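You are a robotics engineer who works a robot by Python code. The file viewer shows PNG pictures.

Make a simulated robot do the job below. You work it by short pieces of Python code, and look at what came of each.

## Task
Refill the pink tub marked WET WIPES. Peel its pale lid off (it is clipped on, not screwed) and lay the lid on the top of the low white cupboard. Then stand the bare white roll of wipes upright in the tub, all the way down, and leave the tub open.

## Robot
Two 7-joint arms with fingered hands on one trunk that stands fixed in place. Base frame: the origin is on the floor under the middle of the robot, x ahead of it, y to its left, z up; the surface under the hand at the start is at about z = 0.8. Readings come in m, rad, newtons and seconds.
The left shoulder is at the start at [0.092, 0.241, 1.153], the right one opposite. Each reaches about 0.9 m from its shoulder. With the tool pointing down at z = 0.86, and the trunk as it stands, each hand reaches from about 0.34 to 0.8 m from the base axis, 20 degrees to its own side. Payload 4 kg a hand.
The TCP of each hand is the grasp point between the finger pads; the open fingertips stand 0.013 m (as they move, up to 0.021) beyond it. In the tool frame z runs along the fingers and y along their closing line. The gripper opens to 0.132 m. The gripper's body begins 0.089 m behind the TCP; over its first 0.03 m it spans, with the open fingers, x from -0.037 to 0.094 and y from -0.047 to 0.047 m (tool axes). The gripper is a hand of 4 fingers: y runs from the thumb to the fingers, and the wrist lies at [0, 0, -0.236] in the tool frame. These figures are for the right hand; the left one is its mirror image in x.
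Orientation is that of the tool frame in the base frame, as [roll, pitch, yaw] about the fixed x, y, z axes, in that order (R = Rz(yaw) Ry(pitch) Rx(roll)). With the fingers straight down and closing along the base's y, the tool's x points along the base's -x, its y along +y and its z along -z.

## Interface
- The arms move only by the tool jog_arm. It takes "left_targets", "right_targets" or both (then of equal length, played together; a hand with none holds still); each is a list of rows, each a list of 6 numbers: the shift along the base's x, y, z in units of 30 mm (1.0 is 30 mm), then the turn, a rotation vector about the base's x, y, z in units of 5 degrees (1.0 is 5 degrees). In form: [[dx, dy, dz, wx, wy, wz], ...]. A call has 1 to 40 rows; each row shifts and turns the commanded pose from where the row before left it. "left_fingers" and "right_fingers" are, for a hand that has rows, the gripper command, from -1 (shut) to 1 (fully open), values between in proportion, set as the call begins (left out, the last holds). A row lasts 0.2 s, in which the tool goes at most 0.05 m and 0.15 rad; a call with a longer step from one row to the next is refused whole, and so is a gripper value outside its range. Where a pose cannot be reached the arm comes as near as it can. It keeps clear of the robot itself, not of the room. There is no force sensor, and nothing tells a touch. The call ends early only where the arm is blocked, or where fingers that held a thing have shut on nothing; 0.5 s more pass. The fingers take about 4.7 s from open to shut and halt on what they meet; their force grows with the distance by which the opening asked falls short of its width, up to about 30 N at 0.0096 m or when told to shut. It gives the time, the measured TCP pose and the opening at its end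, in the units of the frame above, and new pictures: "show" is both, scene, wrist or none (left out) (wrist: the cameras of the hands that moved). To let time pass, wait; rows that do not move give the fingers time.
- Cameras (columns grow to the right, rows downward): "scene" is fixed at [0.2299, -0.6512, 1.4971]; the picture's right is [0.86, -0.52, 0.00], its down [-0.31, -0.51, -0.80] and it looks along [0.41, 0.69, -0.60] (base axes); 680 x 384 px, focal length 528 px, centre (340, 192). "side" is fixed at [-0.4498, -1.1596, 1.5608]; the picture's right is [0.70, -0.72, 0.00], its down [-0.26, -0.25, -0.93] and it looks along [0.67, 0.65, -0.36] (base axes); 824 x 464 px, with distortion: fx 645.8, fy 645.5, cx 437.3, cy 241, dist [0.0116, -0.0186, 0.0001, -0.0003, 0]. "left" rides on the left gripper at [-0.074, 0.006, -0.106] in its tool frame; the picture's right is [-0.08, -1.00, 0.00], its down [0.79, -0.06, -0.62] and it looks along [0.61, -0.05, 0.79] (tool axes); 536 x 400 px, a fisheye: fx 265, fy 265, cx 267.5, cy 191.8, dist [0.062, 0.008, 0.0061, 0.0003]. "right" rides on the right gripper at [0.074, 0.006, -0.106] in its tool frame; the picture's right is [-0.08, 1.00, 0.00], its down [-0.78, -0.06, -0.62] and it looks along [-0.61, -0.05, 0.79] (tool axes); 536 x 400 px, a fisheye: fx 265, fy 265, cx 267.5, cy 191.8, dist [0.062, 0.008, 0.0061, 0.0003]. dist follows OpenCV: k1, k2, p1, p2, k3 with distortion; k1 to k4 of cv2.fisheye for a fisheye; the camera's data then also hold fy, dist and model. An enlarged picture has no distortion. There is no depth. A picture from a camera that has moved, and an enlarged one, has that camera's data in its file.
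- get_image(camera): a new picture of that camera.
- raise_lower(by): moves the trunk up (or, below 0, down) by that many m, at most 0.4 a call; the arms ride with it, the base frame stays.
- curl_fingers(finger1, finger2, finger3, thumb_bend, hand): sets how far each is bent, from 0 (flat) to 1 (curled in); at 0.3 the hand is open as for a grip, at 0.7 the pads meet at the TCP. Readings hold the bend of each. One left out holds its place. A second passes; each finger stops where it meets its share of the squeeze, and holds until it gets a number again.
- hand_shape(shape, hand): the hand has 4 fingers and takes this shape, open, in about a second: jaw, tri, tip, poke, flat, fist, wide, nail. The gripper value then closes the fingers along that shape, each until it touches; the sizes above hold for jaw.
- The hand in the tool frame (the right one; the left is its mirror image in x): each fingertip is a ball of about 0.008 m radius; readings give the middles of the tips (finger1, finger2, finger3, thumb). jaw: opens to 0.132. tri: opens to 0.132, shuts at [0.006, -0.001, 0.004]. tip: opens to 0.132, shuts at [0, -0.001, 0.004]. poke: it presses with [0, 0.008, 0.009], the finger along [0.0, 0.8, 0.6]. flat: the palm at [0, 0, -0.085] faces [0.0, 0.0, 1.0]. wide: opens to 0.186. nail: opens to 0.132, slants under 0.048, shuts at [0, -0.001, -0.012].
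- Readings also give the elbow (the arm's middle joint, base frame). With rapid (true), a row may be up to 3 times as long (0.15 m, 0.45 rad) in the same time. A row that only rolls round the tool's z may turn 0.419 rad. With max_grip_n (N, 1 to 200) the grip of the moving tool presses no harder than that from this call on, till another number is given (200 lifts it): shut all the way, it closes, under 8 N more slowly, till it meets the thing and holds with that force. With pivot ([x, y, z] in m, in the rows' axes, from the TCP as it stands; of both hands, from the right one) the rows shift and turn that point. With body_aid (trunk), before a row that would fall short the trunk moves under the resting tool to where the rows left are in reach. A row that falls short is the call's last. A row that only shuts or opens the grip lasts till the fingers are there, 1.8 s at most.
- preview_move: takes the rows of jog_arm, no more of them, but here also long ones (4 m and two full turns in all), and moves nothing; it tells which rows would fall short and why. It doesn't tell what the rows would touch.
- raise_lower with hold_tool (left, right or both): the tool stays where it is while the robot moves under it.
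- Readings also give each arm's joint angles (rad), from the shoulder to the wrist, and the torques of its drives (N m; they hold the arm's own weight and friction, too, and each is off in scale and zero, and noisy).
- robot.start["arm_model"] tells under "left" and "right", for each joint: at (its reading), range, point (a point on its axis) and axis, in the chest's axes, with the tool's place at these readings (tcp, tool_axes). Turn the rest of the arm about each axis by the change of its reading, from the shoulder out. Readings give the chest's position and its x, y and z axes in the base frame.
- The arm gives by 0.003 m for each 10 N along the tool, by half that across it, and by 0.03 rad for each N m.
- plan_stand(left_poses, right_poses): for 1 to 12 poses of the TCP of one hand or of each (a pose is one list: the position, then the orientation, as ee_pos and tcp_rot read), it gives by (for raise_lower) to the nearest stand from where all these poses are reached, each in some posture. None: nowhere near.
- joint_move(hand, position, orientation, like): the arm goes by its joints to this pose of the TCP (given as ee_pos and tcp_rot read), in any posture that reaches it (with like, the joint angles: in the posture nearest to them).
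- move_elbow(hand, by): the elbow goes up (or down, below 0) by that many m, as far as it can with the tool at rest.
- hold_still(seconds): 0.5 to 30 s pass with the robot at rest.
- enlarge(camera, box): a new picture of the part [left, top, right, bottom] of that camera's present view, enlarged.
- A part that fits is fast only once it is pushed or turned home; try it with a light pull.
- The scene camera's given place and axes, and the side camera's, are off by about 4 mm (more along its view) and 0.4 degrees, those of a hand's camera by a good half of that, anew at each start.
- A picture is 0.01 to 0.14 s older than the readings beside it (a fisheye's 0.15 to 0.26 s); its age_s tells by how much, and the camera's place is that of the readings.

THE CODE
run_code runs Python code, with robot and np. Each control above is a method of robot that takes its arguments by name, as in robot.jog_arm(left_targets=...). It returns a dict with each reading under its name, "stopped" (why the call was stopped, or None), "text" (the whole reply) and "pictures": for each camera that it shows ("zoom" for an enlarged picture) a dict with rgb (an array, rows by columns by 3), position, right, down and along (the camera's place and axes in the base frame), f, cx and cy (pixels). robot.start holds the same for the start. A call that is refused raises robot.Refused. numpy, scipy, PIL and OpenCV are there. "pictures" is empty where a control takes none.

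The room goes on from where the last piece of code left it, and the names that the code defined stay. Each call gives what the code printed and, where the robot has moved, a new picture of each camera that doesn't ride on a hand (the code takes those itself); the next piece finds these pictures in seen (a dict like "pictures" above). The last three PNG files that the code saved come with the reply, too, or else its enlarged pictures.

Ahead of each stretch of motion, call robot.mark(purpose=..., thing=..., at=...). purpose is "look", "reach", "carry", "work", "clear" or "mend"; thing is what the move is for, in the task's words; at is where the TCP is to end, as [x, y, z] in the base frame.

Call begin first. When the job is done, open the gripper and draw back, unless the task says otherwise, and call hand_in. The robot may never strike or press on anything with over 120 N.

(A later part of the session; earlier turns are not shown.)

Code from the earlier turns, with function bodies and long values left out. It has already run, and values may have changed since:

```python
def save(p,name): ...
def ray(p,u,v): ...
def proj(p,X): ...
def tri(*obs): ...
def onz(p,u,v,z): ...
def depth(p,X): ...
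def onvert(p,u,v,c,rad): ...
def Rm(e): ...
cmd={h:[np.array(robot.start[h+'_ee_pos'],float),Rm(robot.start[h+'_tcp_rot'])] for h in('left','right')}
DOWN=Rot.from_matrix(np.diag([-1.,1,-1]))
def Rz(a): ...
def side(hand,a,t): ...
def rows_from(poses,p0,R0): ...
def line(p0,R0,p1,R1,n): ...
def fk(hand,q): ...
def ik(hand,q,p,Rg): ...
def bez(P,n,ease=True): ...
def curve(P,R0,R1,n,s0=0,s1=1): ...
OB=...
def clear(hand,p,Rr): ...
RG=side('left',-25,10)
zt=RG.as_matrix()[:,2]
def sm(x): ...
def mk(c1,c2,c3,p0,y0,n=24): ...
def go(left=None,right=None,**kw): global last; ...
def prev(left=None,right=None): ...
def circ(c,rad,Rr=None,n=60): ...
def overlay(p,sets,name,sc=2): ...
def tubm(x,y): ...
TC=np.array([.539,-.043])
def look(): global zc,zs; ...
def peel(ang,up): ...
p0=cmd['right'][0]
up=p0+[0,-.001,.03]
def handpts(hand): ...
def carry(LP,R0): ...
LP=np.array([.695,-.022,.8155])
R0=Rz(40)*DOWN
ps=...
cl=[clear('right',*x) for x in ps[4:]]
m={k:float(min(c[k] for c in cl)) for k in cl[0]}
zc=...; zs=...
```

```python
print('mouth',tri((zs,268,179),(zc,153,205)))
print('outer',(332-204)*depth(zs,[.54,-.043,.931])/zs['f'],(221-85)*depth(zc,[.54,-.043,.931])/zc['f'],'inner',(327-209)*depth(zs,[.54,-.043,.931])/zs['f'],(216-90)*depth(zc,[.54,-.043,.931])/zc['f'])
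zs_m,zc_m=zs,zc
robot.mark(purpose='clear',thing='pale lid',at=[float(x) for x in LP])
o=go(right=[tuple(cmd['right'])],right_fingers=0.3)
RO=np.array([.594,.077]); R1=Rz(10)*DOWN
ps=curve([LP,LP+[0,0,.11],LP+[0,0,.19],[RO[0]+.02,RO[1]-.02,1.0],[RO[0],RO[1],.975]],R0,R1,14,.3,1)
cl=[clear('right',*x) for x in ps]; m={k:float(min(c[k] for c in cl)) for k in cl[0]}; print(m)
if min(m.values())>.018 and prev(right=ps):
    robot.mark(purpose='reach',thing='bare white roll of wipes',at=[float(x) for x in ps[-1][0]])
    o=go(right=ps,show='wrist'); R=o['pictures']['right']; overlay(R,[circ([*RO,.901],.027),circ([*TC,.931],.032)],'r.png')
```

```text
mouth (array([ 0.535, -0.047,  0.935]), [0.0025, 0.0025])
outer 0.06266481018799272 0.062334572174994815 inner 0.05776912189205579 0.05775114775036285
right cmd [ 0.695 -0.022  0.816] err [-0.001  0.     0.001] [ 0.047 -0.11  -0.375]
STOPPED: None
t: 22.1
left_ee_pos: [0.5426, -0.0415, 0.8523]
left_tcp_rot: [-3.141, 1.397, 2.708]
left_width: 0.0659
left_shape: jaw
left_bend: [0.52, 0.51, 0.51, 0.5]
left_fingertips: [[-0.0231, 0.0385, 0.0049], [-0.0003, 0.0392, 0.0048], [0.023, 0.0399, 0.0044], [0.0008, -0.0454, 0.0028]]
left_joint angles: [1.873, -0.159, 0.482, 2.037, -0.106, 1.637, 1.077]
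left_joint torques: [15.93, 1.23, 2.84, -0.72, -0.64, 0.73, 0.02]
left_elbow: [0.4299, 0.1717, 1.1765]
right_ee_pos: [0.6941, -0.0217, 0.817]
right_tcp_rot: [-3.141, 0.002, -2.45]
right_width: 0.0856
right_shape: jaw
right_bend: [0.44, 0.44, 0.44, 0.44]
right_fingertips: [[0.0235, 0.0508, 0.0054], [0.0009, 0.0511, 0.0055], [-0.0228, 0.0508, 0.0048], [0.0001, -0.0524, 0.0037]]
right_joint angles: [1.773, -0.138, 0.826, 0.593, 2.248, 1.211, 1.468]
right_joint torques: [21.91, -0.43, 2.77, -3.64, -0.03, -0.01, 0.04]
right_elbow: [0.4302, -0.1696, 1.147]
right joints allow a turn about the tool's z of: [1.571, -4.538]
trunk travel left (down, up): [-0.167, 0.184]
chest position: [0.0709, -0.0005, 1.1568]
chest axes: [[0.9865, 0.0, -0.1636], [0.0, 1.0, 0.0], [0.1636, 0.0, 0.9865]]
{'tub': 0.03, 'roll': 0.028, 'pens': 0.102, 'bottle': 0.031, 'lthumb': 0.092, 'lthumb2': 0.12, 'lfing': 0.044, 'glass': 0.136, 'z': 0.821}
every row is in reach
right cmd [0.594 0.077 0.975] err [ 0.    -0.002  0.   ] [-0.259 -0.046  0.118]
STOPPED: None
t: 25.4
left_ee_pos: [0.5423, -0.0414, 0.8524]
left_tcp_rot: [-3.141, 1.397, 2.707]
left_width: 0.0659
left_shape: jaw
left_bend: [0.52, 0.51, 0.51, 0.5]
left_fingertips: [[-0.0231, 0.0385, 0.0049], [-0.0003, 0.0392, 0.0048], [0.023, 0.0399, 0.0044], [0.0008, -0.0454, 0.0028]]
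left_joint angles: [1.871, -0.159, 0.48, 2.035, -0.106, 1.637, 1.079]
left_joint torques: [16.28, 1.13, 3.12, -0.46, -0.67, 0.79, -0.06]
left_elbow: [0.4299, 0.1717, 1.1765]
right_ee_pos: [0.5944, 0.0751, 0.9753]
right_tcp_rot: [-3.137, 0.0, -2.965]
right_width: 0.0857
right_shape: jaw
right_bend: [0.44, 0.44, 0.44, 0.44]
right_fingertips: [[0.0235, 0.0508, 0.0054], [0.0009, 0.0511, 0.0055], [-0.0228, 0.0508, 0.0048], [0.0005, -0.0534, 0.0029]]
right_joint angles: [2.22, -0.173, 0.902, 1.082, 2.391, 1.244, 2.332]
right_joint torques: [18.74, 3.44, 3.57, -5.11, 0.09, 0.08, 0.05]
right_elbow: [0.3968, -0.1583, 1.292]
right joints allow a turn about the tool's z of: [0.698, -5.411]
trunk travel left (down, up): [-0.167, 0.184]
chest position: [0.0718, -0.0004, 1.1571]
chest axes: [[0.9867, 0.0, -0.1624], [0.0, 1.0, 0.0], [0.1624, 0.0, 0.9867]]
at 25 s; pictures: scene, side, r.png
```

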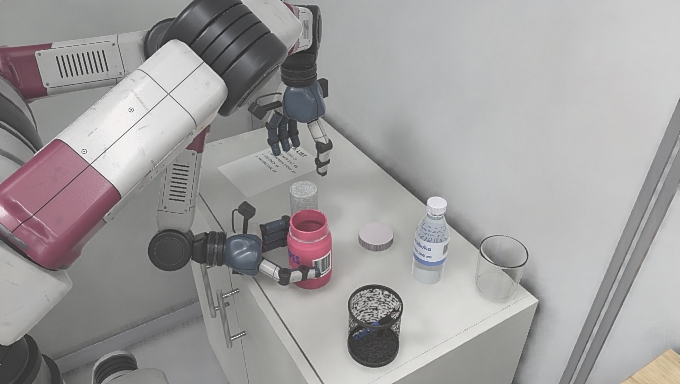

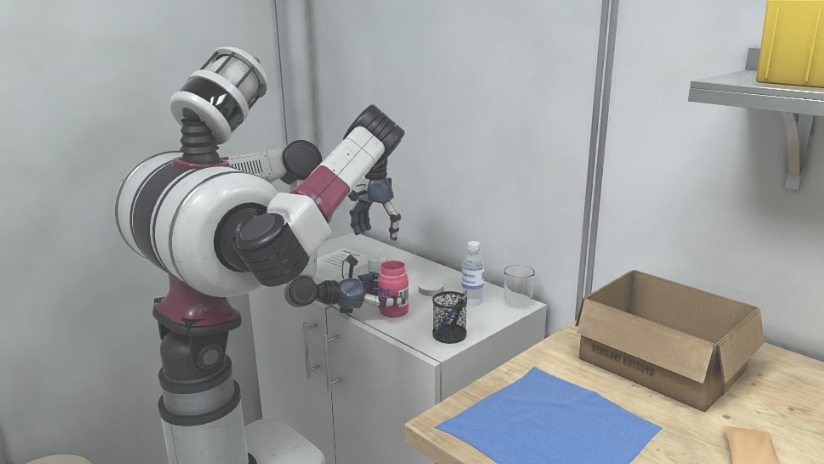

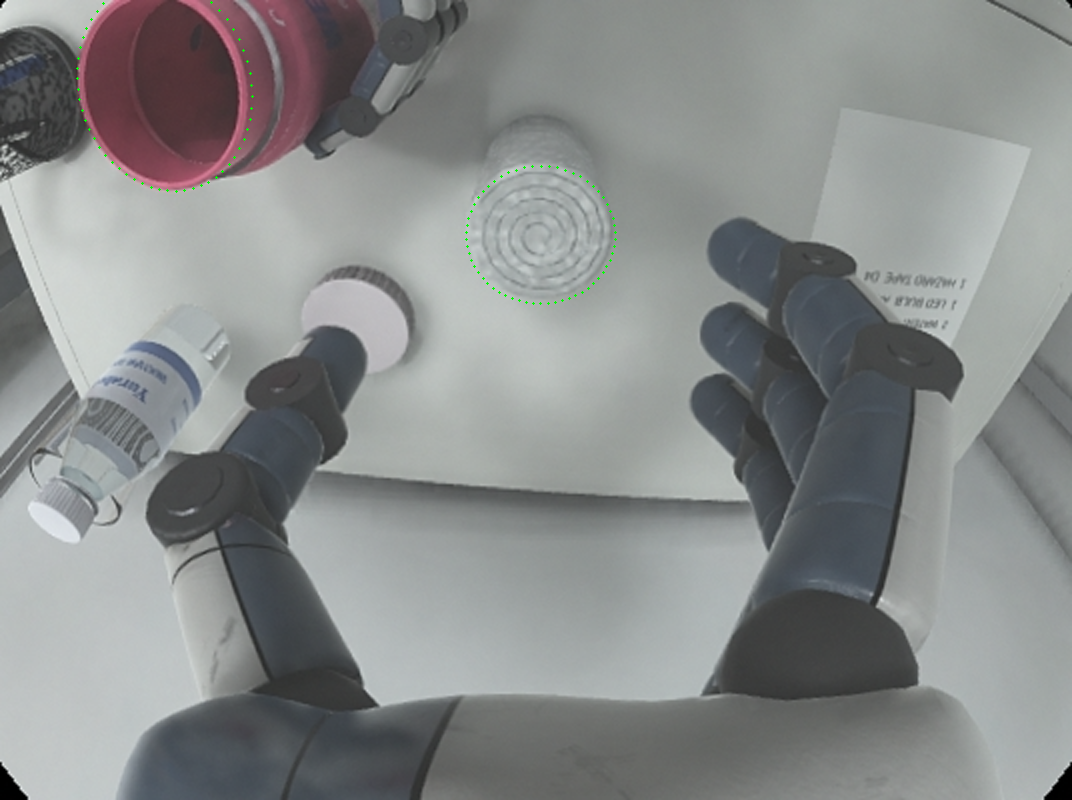

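```python
R_m=R
g=np.array([.594,.0785,.895])
ps=curve([cmd['right'][0],g],R1,R1,6)
if prev(right=ps):
    robot.mark(purpose='reach',thing='bare white roll of wipes',at=[float(x) for x in g])
    o=go(right=ps,right_fingers=0.08)
    if not o['stopped']:
        o=go(right=[tuple(cmd['right'])]*2,right_fingers=-1,max_grip_n=14,show='wrist')
        R=o['pictures']['right']; overlay(R,[circ([*RO,.901],.027)],'r.png'); look()
```

```text
every row is in reach
right cmd [0.594 0.079 0.895] err [-0.    -0.001  0.001] [-0.259 -0.046  0.118]
STOPPED: None
t: 27.1
left_ee_pos: [0.5424, -0.0414, 0.8526]
left_tcp_rot: [-3.141, 1.397, 2.708]
left_width: 0.0659
left_shape: jaw
left_bend: [0.52, 0.51, 0.51, 0.5]
left_fingertips: [[-0.0231, 0.0385, 0.0049], [-0.0003, 0.0392, 0.0048], [0.023, 0.0399, 0.0044], [0.0008, -0.0454, 0.0028]]
left_joint angles: [1.871, -0.157, 0.48, 2.035, -0.106, 1.637, 1.079]
left_joint torques: [15.44, 0.36, 3.26, -1.03, -0.55, 0.79, 0.0]
left_elbow: [0.4299, 0.1717, 1.1765]
right_ee_pos: [0.5935, 0.0776, 0.8956]
right_tcp_rot: [-3.137, 0.0, -2.965]
right_width: 0.0708
right_shape: jaw
right_bend: [0.49, 0.48, 0.49, 0.49]
right_fingertips: [[0.0232, 0.0431, 0.0053], [0.0003, 0.0429, 0.0055], [-0.0236, 0.0429, 0.0052], [0.0004, -0.0453, 0.0017]]
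right_joint angles: [2.096, -0.199, 0.841, 1.093, 2.33, 1.117, 2.361]
right_joint torques: [18.88, 2.14, 3.92, -3.77, -0.01, -0.03, 0.02]
right_elbow: [0.4104, -0.151, 1.2511]
right joints allow a turn about the tool's z of: [0.698, -5.411]
trunk travel left (down, up): [-0.167, 0.184]
chest position: [0.0718, -0.0005, 1.1572]
chest axes: [[0.9867, 0.0, -0.1623], [0.0, 1.0, 0.0001], [0.1623, -0.0001, 0.9867]]
right cmd [0.594 0.079 0.895] err [-0.    -0.001  0.   ] [-0.259 -0.046  0.118]
STOPPED: None
t: 29.5
left_ee_pos: [0.5424, -0.0414, 0.8525]
left_tcp_rot: [-3.14, 1.397, 2.708]
left_width: 0.0659
left_shape: jaw
left_bend: [0.52, 0.51, 0.51, 0.5]
left_fingertips: [[-0.0231, 0.0385, 0.0049], [-0.0003, 0.0392, 0.0048], [0.023, 0.0399, 0.0044], [0.0008, -0.0454, 0.0028]]
left_joint angles: [1.871, -0.159, 0.48, 2.035, -0.106, 1.637, 1.079]
left_joint torques: [16.01, 0.84, 2.75, -1.08, -0.58, 0.8, -0.06]
left_elbow: [0.4299, 0.1717, 1.1765]
right_ee_pos: [0.5936, 0.0777, 0.8955]
right_tcp_rot: [-3.137, 0.0, -2.965]
right_width: 0.0424
right_shape: jaw
right_bend: [0.6, 0.55, 0.61, 0.55]
right_fingertips: [[0.0232, 0.0242, 0.0048], [0.0001, 0.0324, 0.0051], [-0.0233, 0.0216, 0.0046], [0.0004, -0.0331, 0.0037]]
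right_joint angles: [2.096, -0.199, 0.841, 1.094, 2.33, 1.117, 2.361]
right_joint torques: [19.22, 2.14, 3.66, -4.95, -0.07, 0.09, 0.0]
right_elbow: [0.4104, -0.151, 1.2511]
right joints allow a turn about the tool's z of: [0.698, -5.411]
trunk travel left (down, up): [-0.167, 0.184]
chest position: [0.0719, -0.0004, 1.1571]
chest axes: [[0.9867, 0.0, -0.1625], [0.0, 1.0, 0.0], [0.1625, 0.0, 0.9867]]
at 30 s; pictures: scene, side, r.png, zs.png, zc.png
```

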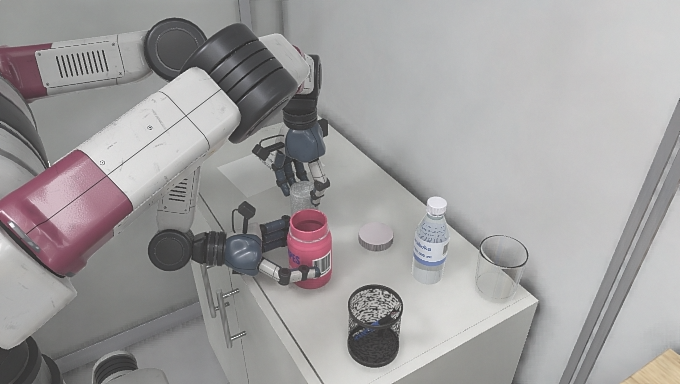

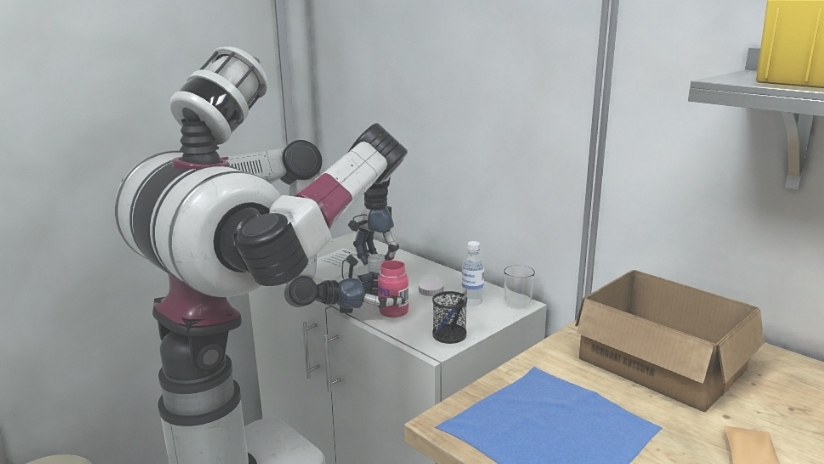

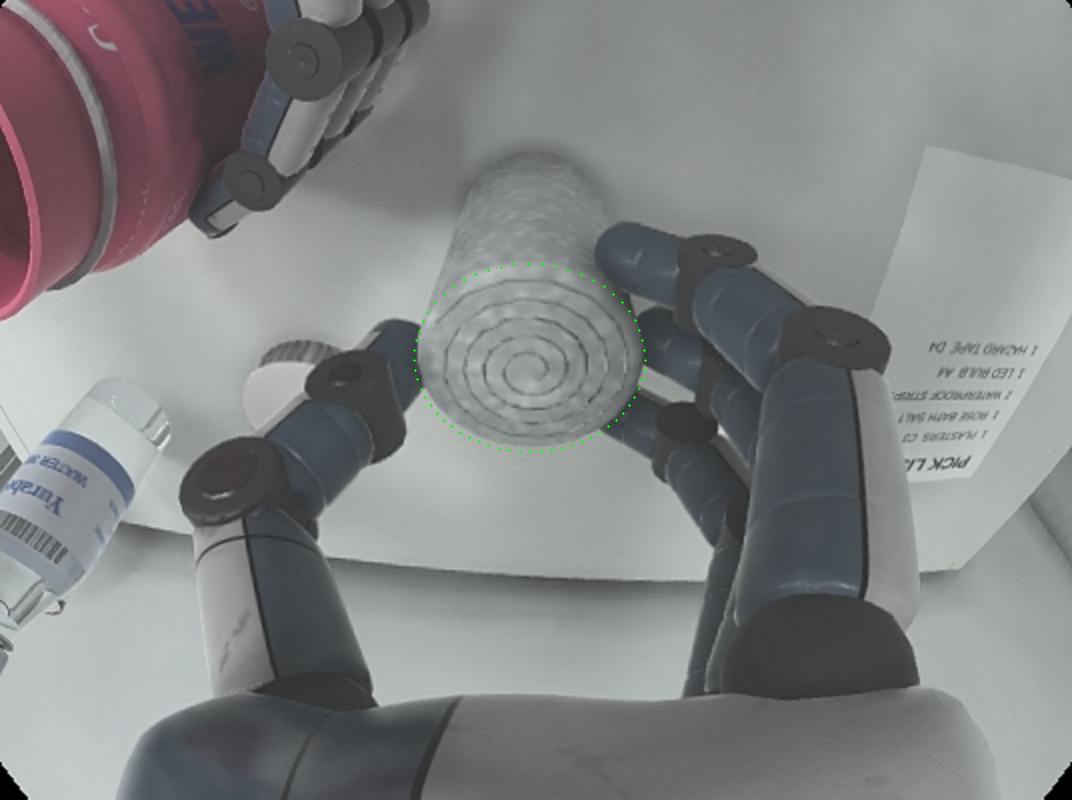

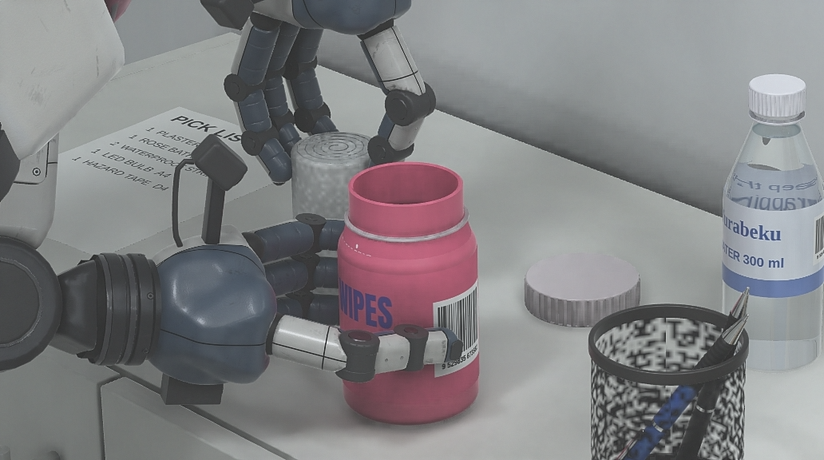

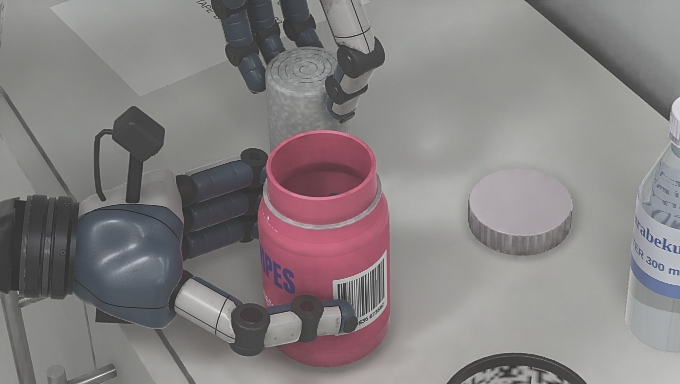

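```python
p0=cmd['right'][0].copy(); g=np.array([.5403,-.042,1.037])
ps=curve([p0,p0+[0,0,.1],p0+[0,0,.2],[g[0]+.005,g[1]+.01,1.085],g+[0,0,.03],g],R1,R1,16)
for p,_ in ps: print(p,round(np.linalg.norm(p[:2]-TC)-.027-.0385,3),round(p[2]-.096-.933,3))
if prev(right=ps):
    robot.mark(purpose='carry',thing='bare white roll of wipes',at=[float(x) for x in g])
    o=go(right=ps,show='wrist'); R=o['pictures']['right']; overlay(R,[],'r.png')
    zs=robot.enlarge(camera='side',box=[325,210,467,290])['pictures']['zoom']
    zc=robot.enlarge(camera='scene',box=[222,145,400,245])['pictures']['zoom']
    save(zs,'zs.png');save(zc,'zc.png')
```

```text
[0.594 0.078 0.913] 0.068 -0.116
[0.594 0.078 0.936] 0.067 -0.093
[0.593 0.076 0.962] 0.065 -0.067
[0.591 0.072 0.989] 0.061 -0.04
[0.588 0.064 1.014] 0.052 -0.015
[0.583 0.053 1.036] 0.04 0.007
[0.576 0.038 1.053] 0.024 0.024
[0.569 0.021 1.064] 0.005 0.035
[0.561 0.004 1.069] -0.013 0.04
[ 0.554 -0.011  1.07 ] -0.03 0.041
[ 0.549 -0.024  1.067] -0.044 0.038
[ 0.545 -0.033  1.062] -0.054 0.033
[ 0.542 -0.038  1.056] -0.06 0.027
[ 0.541 -0.041  1.049] -0.063 0.02
[ 0.54  -0.042  1.042] -0.064 0.013
[ 0.54  -0.042  1.037] -0.064 0.008
every row is in reach
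right cmd [ 0.54  -0.042  1.037] err [ 0.001 -0.001  0.001] [-0.269  0.01   0.118]
STOPPED: None
t: 33.1
left_ee_pos: [0.5425, -0.0414, 0.8523]
left_tcp_rot: [-3.14, 1.397, 2.708]
left_width: 0.0659
left_shape: jaw
left_bend: [0.52, 0.51, 0.51, 0.5]
left_fingertips: [[-0.0231, 0.0385, 0.0049], [-0.0003, 0.0392, 0.0048], [0.023, 0.0399, 0.0044], [0.0008, -0.0454, 0.0028]]
left_joint angles: [1.878, -0.157, 0.483, 2.042, -0.105, 1.639, 1.077]
left_joint torques: [16.25, 1.35, 2.66, -0.87, -0.62, 0.84, -0.05]
left_elbow: [0.4304, 0.1768, 1.173]
right_ee_pos: [0.5416, -0.043, 1.0377]
right_tcp_rot: [-3.137, -0.001, -2.965]
right_width: 0.0421
right_shape: jaw
right_bend: [0.6, 0.55, 0.61, 0.55]
right_fingertips: [[0.0232, 0.0242, 0.0048], [0.0001, 0.0324, 0.0051], [-0.0233, 0.0216, 0.0046], [0.0004, -0.0331, 0.0037]]
right_joint angles: [2.494, 0.183, 0.888, 1.595, 2.372, 1.187, 2.37]
right_joint torques: [18.13, 1.3, 4.62, -4.48, -0.09, -0.06, -0.01]
right_elbow: [0.3532, -0.2771, 1.3725]
right joints allow a turn about the tool's z of: [0.873, -5.585]
trunk travel left (down, up): [-0.167, 0.184]
chest position: [0.0739, 0.0004, 1.1552]
chest axes: [[0.9861, 0.0, -0.1663], [0.0, 1.0, 0.0], [0.1663, 0.0, 0.9861]]
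at 33 s; pictures: scene, side, r.png, zs.png, zc.png
```

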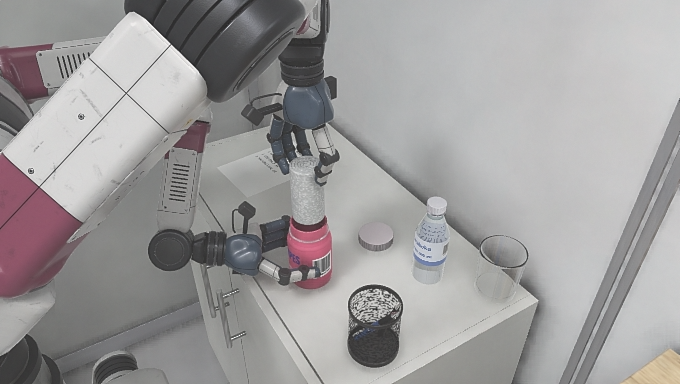

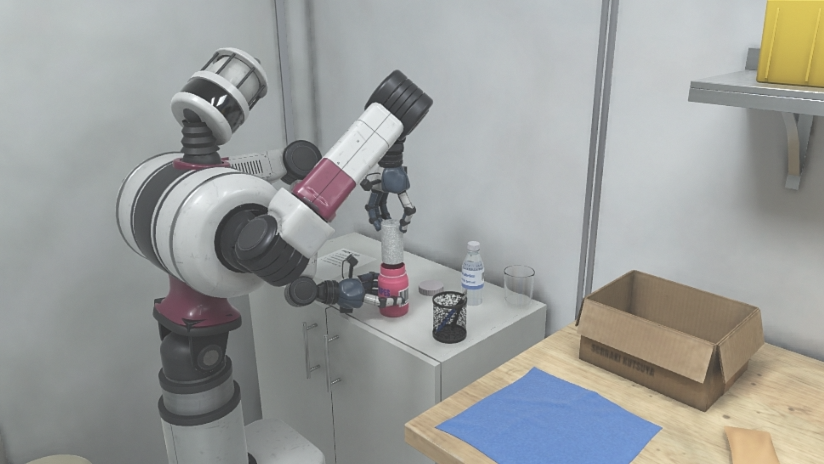

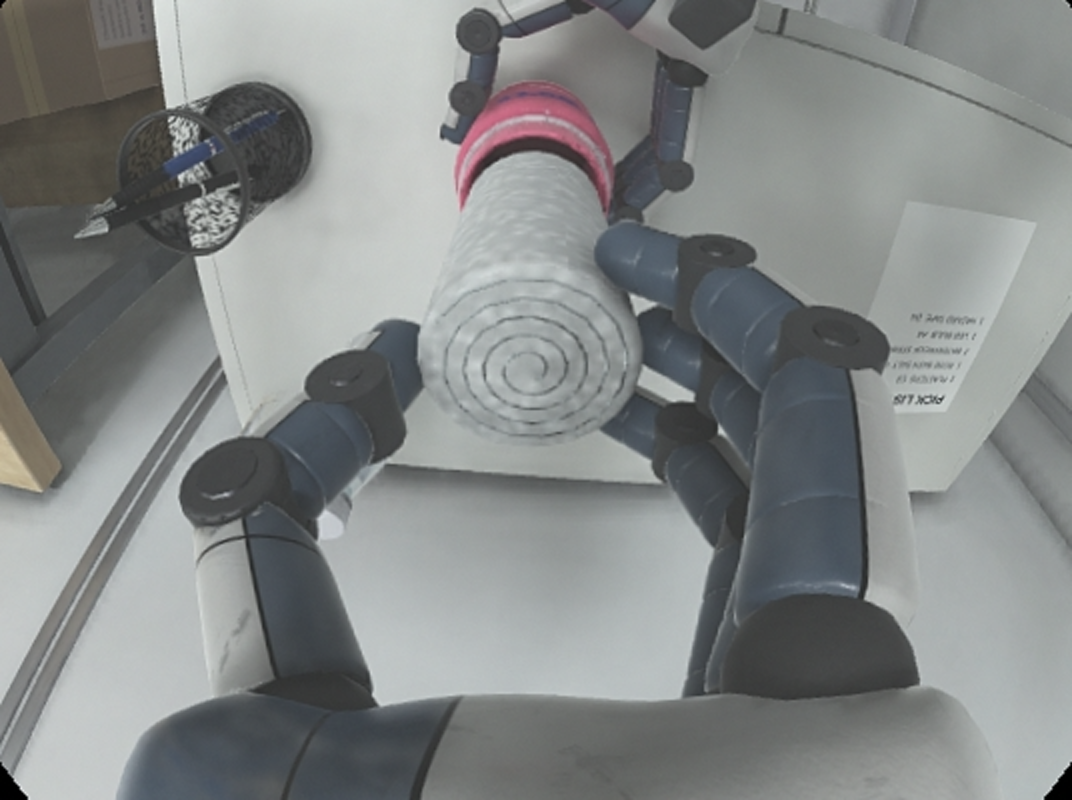

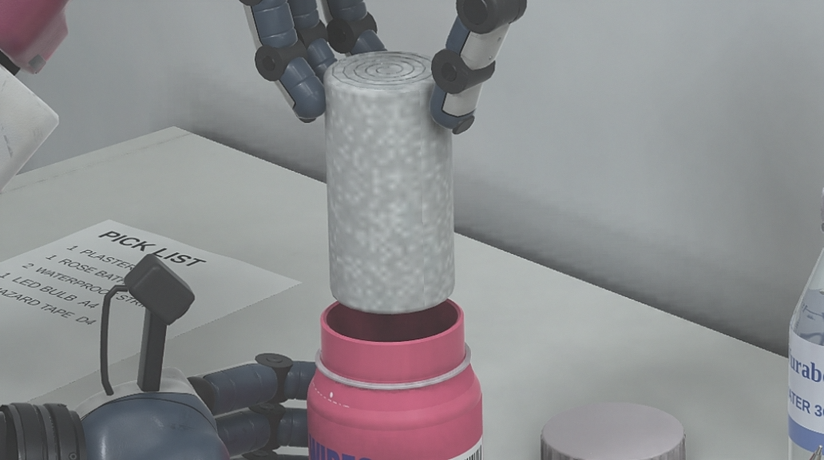

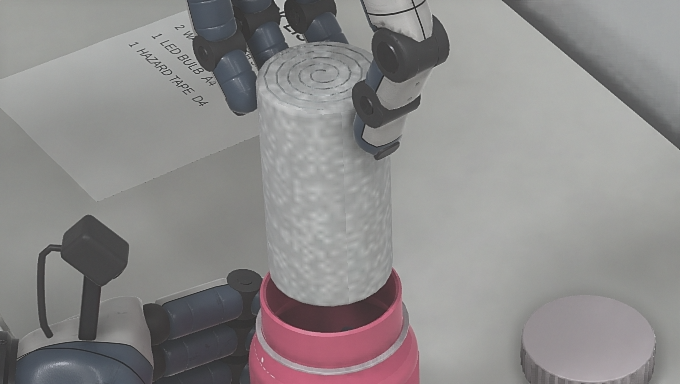

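```python
p0=cmd['right'][0].copy()
zz=[1.032,1.027,1.022,1.016,1.007,.996,.984,.972,.962,.955,.9505]
ps=[(np.array([p0[0],p0[1]-.0005*min(1,(i+1)/5),z]),R1) for i,z in enumerate(zz)]
if prev(right=ps):
    robot.mark(purpose='carry',thing='bare white roll of wipes',at=[float(x) for x in ps[-1][0]])
    o=go(right=ps,show='wrist'); R=o['pictures']['right']; overlay(R,[],'r.png'); look()
```

```text
every row is in reach
right cmd [ 0.54  -0.043  0.951] err [-0. -0.  0.] [-0.269  0.01   0.118]
STOPPED: None
t: 35.6
left_ee_pos: [0.5425, -0.0414, 0.8523]
left_tcp_rot: [3.14, 1.397, 2.707]
left_width: 0.0659
left_shape: jaw
left_bend: [0.52, 0.51, 0.51, 0.5]
left_fingertips: [[-0.0229, 0.038, 0.0052], [-0.0003, 0.0392, 0.0048], [0.023, 0.0399, 0.0044], [0.0008, -0.0454, 0.0028]]
left_joint angles: [1.878, -0.157, 0.483, 2.042, -0.105, 1.639, 1.075]
left_joint torques: [15.77, 1.67, 2.73, -1.3, -0.65, 0.79, 0.02]
left_elbow: [0.431, 0.1726, 1.171]
right_ee_pos: [0.5402, -0.0426, 0.9508]
right_tcp_rot: [-3.137, -0.001, -2.965]
right_width: 0.0421
right_shape: jaw
right_bend: [0.6, 0.55, 0.61, 0.55]
right_fingertips: [[0.0232, 0.0242, 0.0048], [0.0001, 0.0324, 0.0051], [-0.0233, 0.0216, 0.0046], [0.0004, -0.0331, 0.0037]]
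right_joint angles: [2.381, 0.147, 0.808, 1.658, 2.279, 1.004, 2.431]
right_joint torques: [18.04, 0.46, 4.43, -3.93, -0.02, 0.08, 0.1]
right_elbow: [0.378, -0.2704, 1.3412]
right joints allow a turn about the tool's z of: [0.873, -5.585]
trunk travel left (down, up): [-0.167, 0.184]
chest position: [0.0739, 0.0004, 1.1553]
chest axes: [[0.9861, 0.0, -0.1663], [0.0, 1.0, 0.0], [0.1663, 0.0, 0.9861]]
at 36 s; pictures: scene, side, r.png, zs.png, zc.png
```

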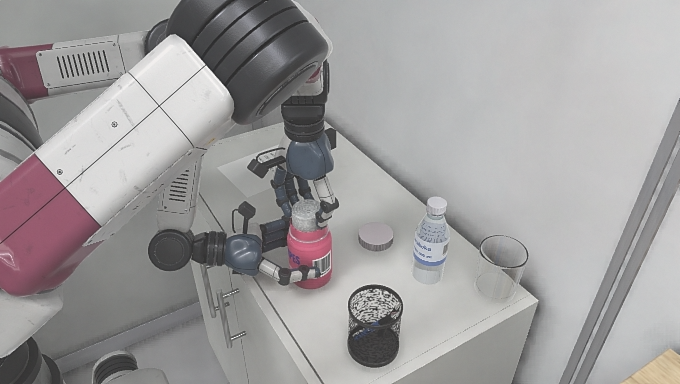

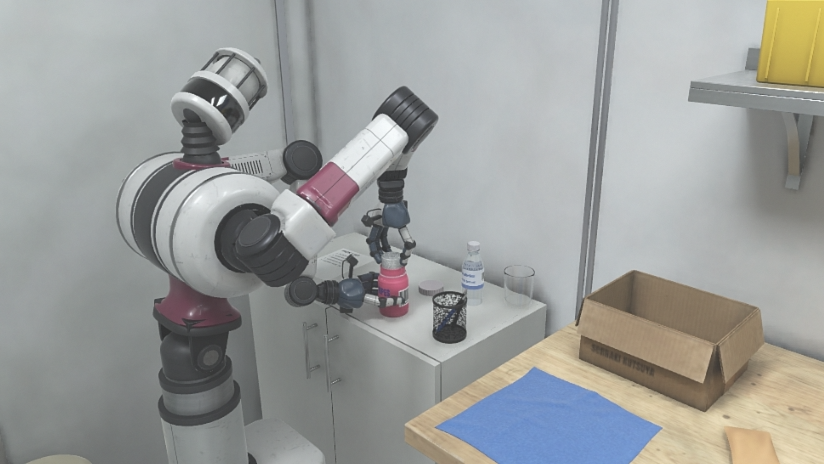

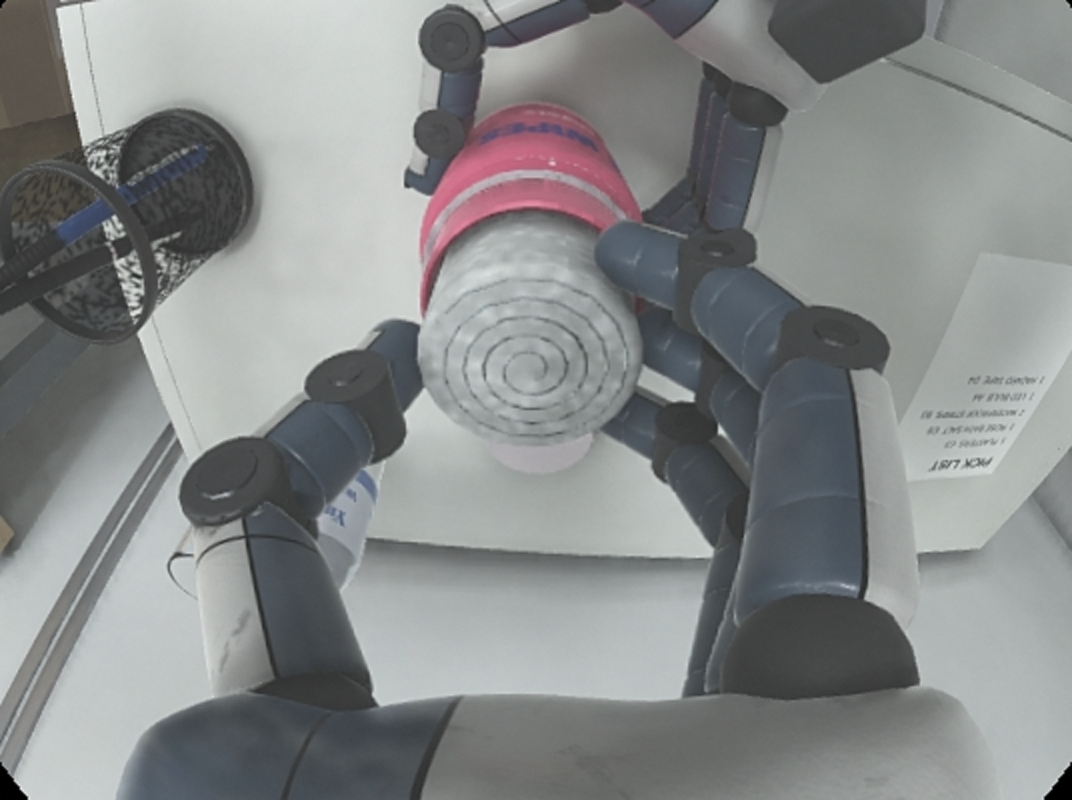

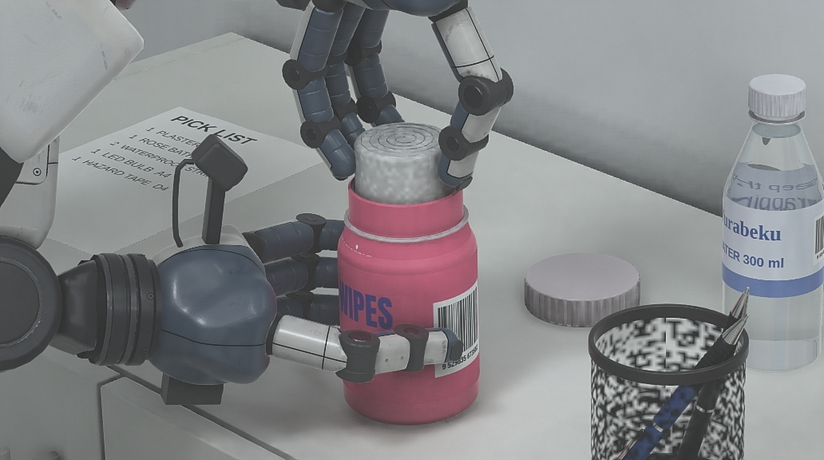

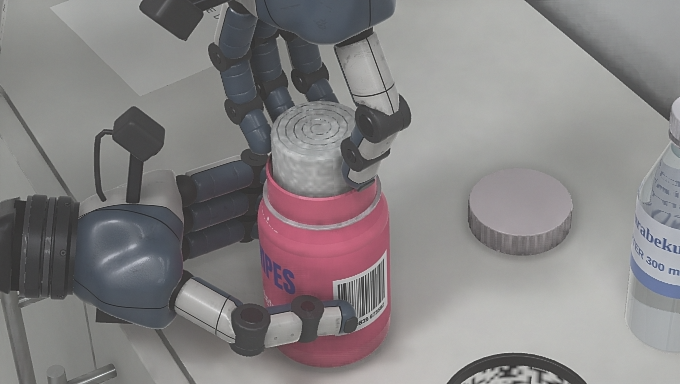

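```python
robot.mark(purpose='clear',thing='bare white roll of wipes',at=[float(x) for x in cmd['right'][0]])
o=go(right=[tuple(cmd['right'])]*2,right_fingers=0.1,show='wrist'); R=o['pictures']['right']
overlay(R,[circ([.539,-.043,.905],.0265),circ([.539,-.043,.932],.031)],'r.png'); look()
```

```text
right cmd [ 0.54  -0.043  0.951] err [ 0. -0.  0.] [-0.259 -0.046  0.118]
STOPPED: None
t: 36.9
left_ee_pos: [0.5424, -0.0414, 0.8522]
left_tcp_rot: [3.14, 1.397, 2.707]
left_width: 0.0659
left_shape: jaw
left_bend: [0.52, 0.51, 0.51, 0.5]
left_fingertips: [[-0.0229, 0.038, 0.0052], [-0.0003, 0.0392, 0.0048], [0.023, 0.0399, 0.0044], [0.0008, -0.0454, 0.0028]]
left_joint angles: [1.876, -0.157, 0.483, 2.042, -0.105, 1.639, 1.075]
left_joint torques: [16.93, 1.1, 3.11, -1.11, -0.62, 0.81, -0.06]
left_elbow: [0.4301, 0.1752, 1.1715]
right_ee_pos: [0.5403, -0.0426, 0.9508]
right_tcp_rot: [-3.137, 0.0, -2.965]
right_width: 0.0729
right_shape: jaw
right_bend: [0.48, 0.48, 0.48, 0.48]
right_fingertips: [[0.0235, 0.0437, 0.0056], [-0.0002, 0.0442, 0.0051], [-0.023, 0.0439, 0.0067], [-0.0003, -0.046, 0.0039]]
right_joint angles: [2.381, 0.145, 0.808, 1.658, 2.278, 1.004, 2.433]
right_joint torques: [16.58, 1.16, 4.36, -3.17, -0.08, 0.02, 0.03]
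right_elbow: [0.378, -0.2704, 1.3412]
right joints allow a turn about the tool's z of: [0.873, -5.585]
trunk travel left (down, up): [-0.167, 0.184]
chest position: [0.0737, 0.0004, 1.1553]
chest axes: [[0.9861, 0.0, -0.166], [0.0, 1.0, 0.0], [0.166, 0.0, 0.9861]]
at 37 s; pictures: scene, side, r.png, zs.png, zc.png
```

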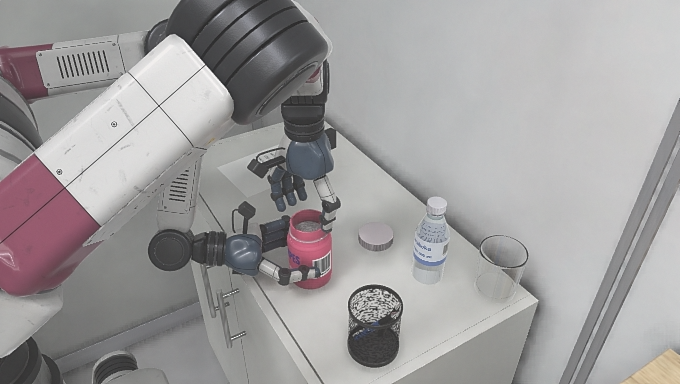

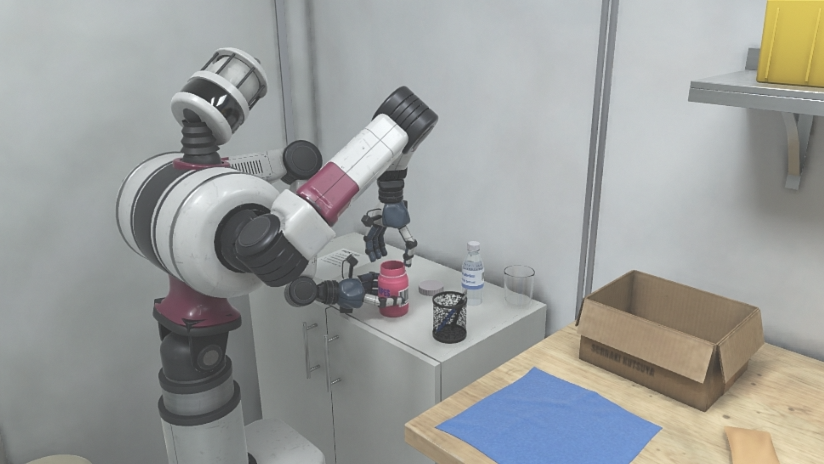

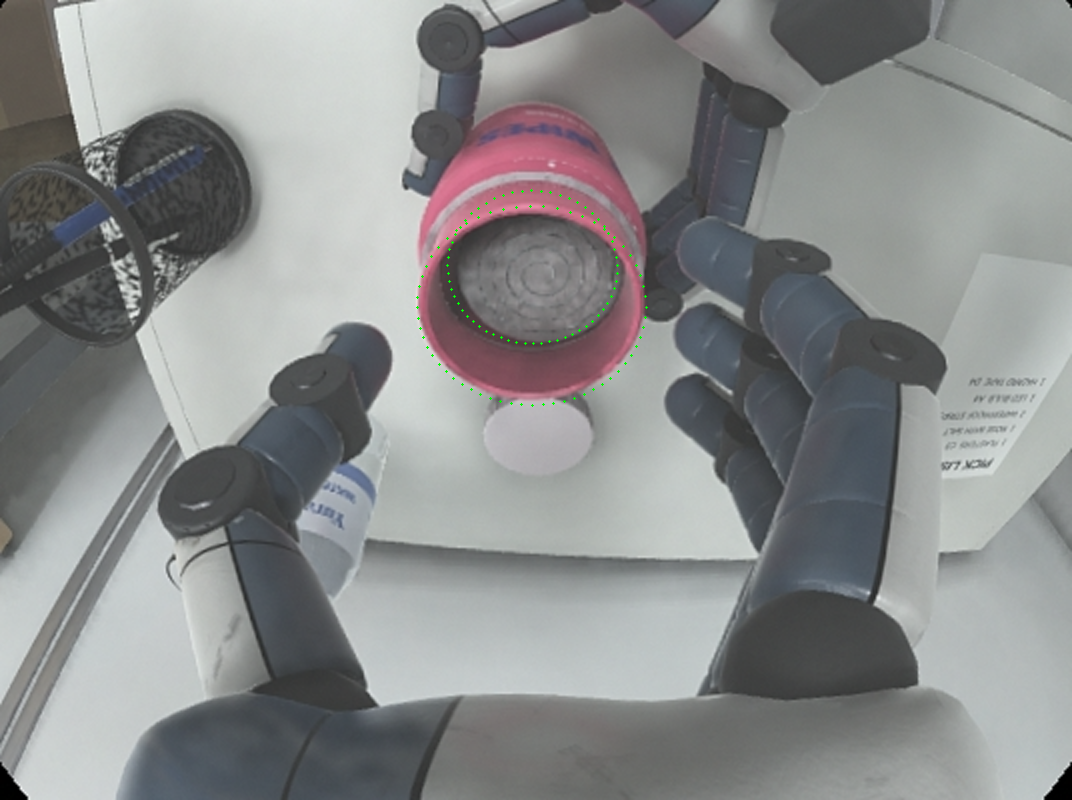

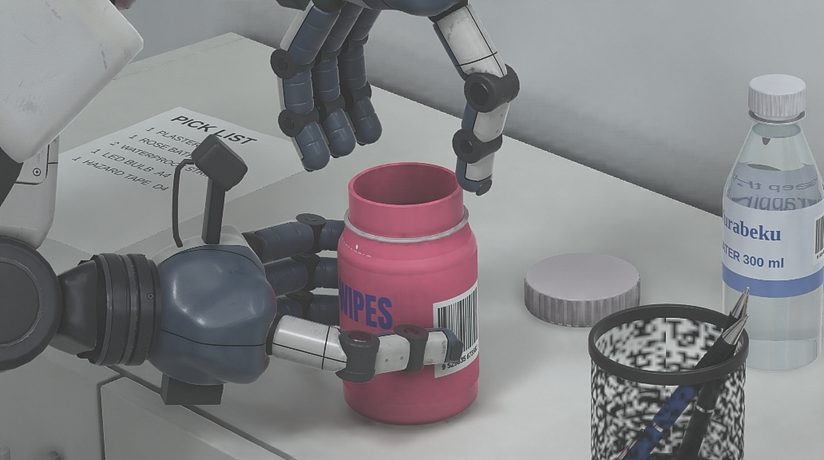

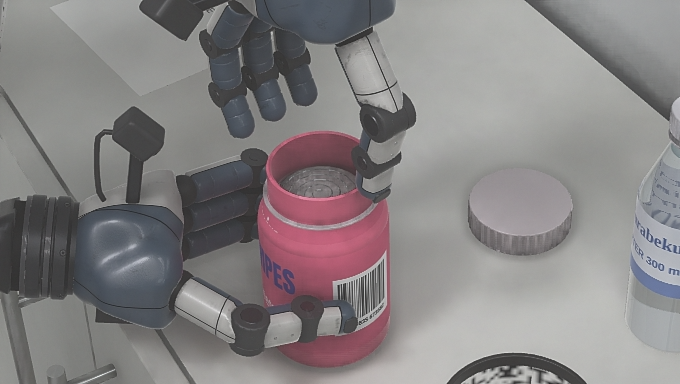

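```python
print('roll top',tri((R,540/2,273/2),(zc,321,194)))
pl=cmd['left'][0].copy(); pr=cmd['right'][0].copy()
gl=pl-zt*.095+[0,0,.01]
lp=curve([pl,pl-zt*.05,gl],RG,RG,9)
rp=curve([pr,pr+[0,0,.08],pr+[0,-.08,.11]],R1,R1,9)
if prev(left=lp,right=rp):
    robot.mark(purpose='clear',thing='pink tub marked WET WIPES',at=[float(x) for x in gl])
    o=go(left=[tuple(cmd['left'])],left_fingers=0.45)
    o=go(left=lp,right=rp,left_fingers=1,right_fingers=1,show='wrist')
    overlay(o['pictures']['right'],[],'r.png'); look()
```

```text
roll top (array([ 0.535, -0.041,  0.911]), [0.0007, 0.0007])
every row is in reach
left cmd [ 0.543 -0.041  0.853] err [-0.001 -0.001 -0.   ] [-0.032 -0.032  0.067]
STOPPED: None
t: 38.5
left_ee_pos: [0.5424, -0.0413, 0.8524]
left_tcp_rot: [-3.14, 1.397, 2.708]
left_width: 0.0939
left_shape: jaw
left_bend: [0.41, 0.41, 0.41, 0.42]
left_fingertips: [[-0.0227, 0.0555, 0.0048], [0.0003, 0.0557, 0.0057], [0.0234, 0.0558, 0.0047], [-0.0003, -0.0585, 0.0029]]
left_joint angles: [1.876, -0.157, 0.483, 2.042, -0.105, 1.639, 1.077]
left_joint torques: [16.06, 1.3, 3.18, -1.0, -0.57, 0.67, -0.01]
left_elbow: [0.4296, 0.1749, 1.172]
right_ee_pos: [0.5402, -0.0425, 0.9509]
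right_tcp_rot: [-3.137, 0.0, -2.965]
right_width: 0.0729
right_shape: jaw
right_bend: [0.48, 0.48, 0.48, 0.48]
right_fingertips: [[0.0235, 0.0437, 0.0056], [-0.0002, 0.0442, 0.0051], [-0.023, 0.0439, 0.0067], [-0.0003, -0.046, 0.0039]]
right_joint angles: [2.381, 0.145, 0.808, 1.658, 2.278, 1.004, 2.433]
right_joint torques: [16.84, 0.78, 4.5, -3.42, 0.0, 0.07, 0.03]
right_elbow: [0.378, -0.2704, 1.3412]
left joints allow a turn about the tool's z of: [0.175, -4.363]
trunk travel left (down, up): [-0.167, 0.184]
chest position: [0.0737, 0.0004, 1.1553]
chest axes: [[0.9861, 0.0, -0.166], [0.0, 1.0, 0.0], [0.166, 0.0, 0.9861]]
left cmd [ 0.459 -0.001  0.879] err [-0.002 -0.001 -0.001] [0.025 0.068 0.066]
right cmd [ 0.54  -0.122  1.06 ] err [ 0.    -0.001  0.001] [ 0.033  0.006 -0.168]
STOPPED: None
t: 40.8
left_ee_pos: [0.4569, -0.0023, 0.8778]
left_tcp_rot: [-3.141, 1.395, 2.707]
left_width: 0.1319
left_shape: jaw
left_bend: [0.3, 0.3, 0.3, 0.28]
left_fingertips: [[-0.0226, 0.0738, 0.005], [-0.0001, 0.0739, 0.0048], [0.0224, 0.0737, 0.0047], [-0.0002, -0.0757, 0.0034]]
left_joint angles: [1.852, -0.138, 0.471, 2.342, -0.143, 1.948, 1.026]
left_joint torques: [14.87, 1.66, 2.8, 0.7, -0.62, 0.59, 0.0]
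left_elbow: [0.4316, 0.1802, 1.1662]
right_ee_pos: [0.5405, -0.1235, 1.0611]
right_tcp_rot: [3.141, 0.0, -2.97]
right_width: 0.1311
right_shape: jaw
right_bend: [0.3, 0.3, 0.29, 0.3]
right_fingertips: [[0.023, 0.0736, 0.0043], [-0.0003, 0.0734, 0.0047], [-0.0219, 0.0751, 0.0048], [-0.0006, -0.0764, 0.0027]]
right_joint angles: [2.573, 0.374, 0.829, 1.689, 2.339, 1.23, 2.278]
right_joint torques: [16.02, -1.81, 4.59, -4.53, 0.1, 0.11, 0.03]
right_elbow: [0.3295, -0.3427, 1.3833]
left joints allow a turn about the tool's z of: [0.349, -4.363]
right joints allow a turn about the tool's z of: [1.047, -5.585]
trunk travel left (down, up): [-0.167, 0.184]
chest position: [0.0736, 0.0003, 1.1557]
chest axes: [[0.9863, 0.0, -0.1651], [0.0, 1.0, 0.0001], [0.1651, -0.0001, 0.9863]]
at 41 s; pictures: scene, side, r.png, zs.png, zc.png
```

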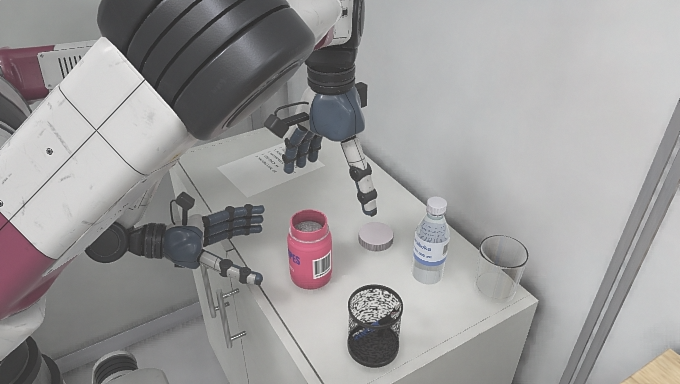

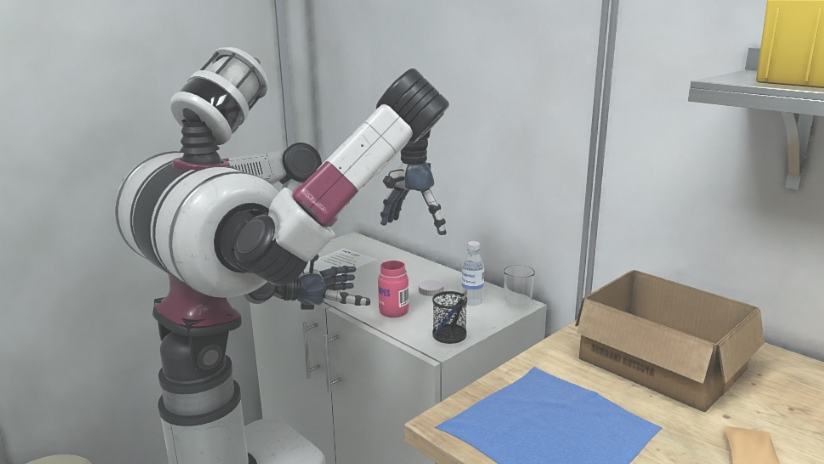

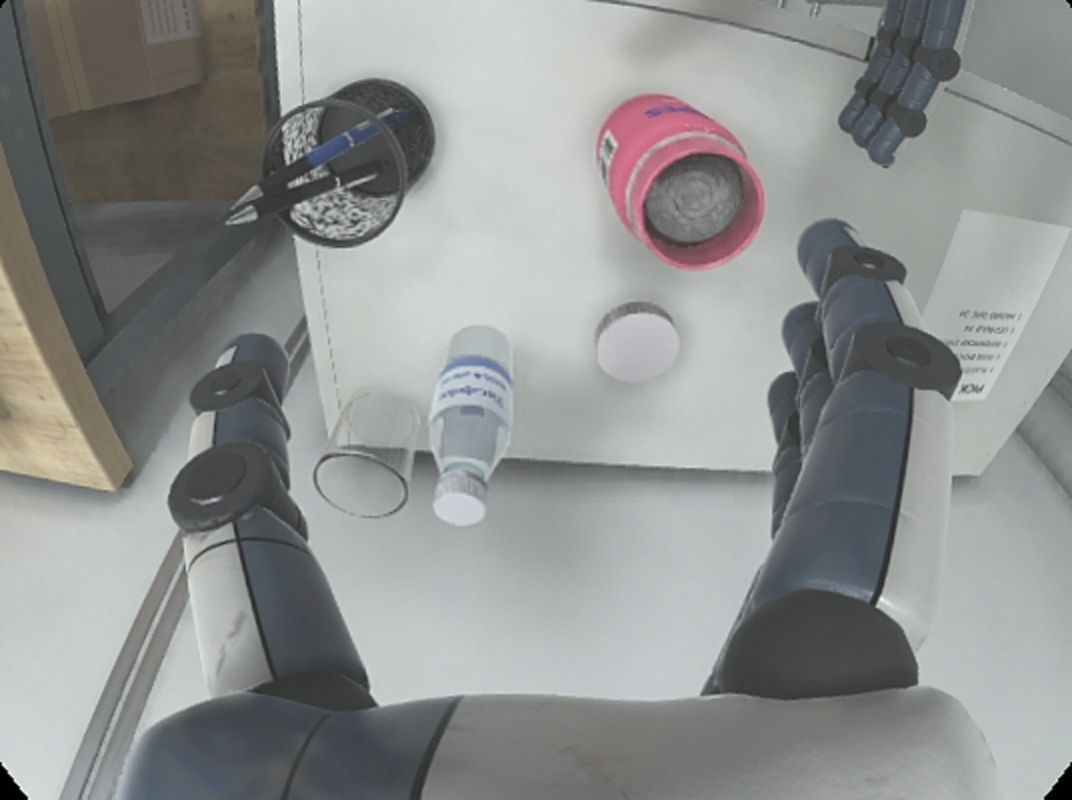

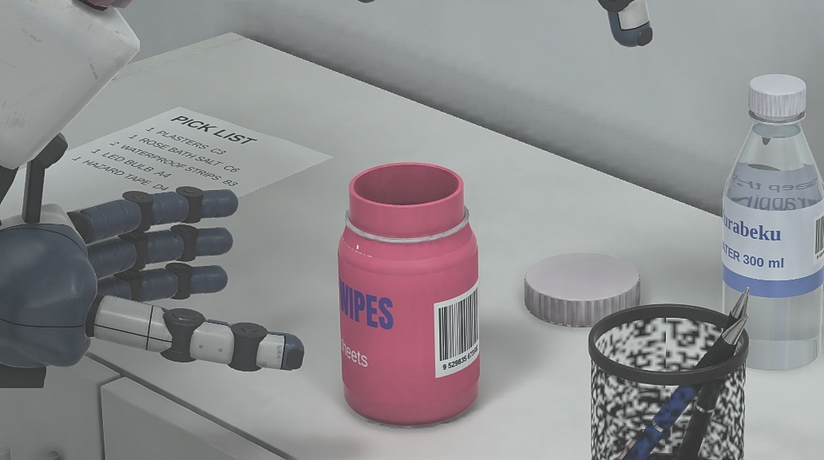

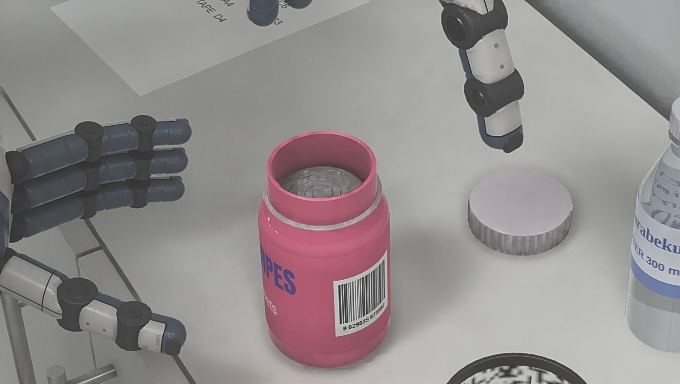

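```python
R2=o['pictures']['right']
print('roll top',tri((R,540/2,273/2),(R2,695/2,194/2)))
print('mouth',tri((R,532/2,302/2),(R2,702/2,208/2)))
print('mouth with scene',tri((R,532/2,302/2),(zc,321,165)))
print('lid top on cupboard',tri((R,539/2,433/2),(R2,637/2,346/2)))
z=robot.enlarge(camera='right',box=[290,40,395,145])['pictures']['zoom']; save(z,'z.png')
```

```text
roll top (array([ 0.541, -0.04 ,  0.901]), [0.0005, 0.0005])
mouth (array([ 0.541, -0.042,  0.921]), [0.0001, 0.0001])
mouth with scene (array([ 0.534, -0.043,  0.934]), [0.0004, 0.0004])
lid top on cupboard (array([ 0.7  , -0.024,  0.805]), [0.0003, 0.0003])
at 41 s; pictures: z.png
```

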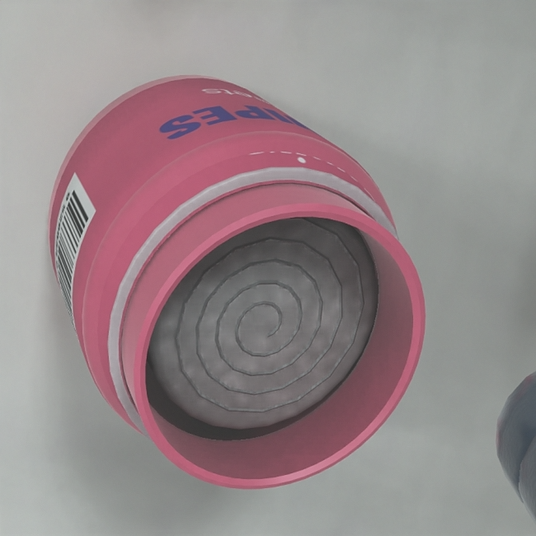

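Request:
hand_in()

```text
Handed in.
```

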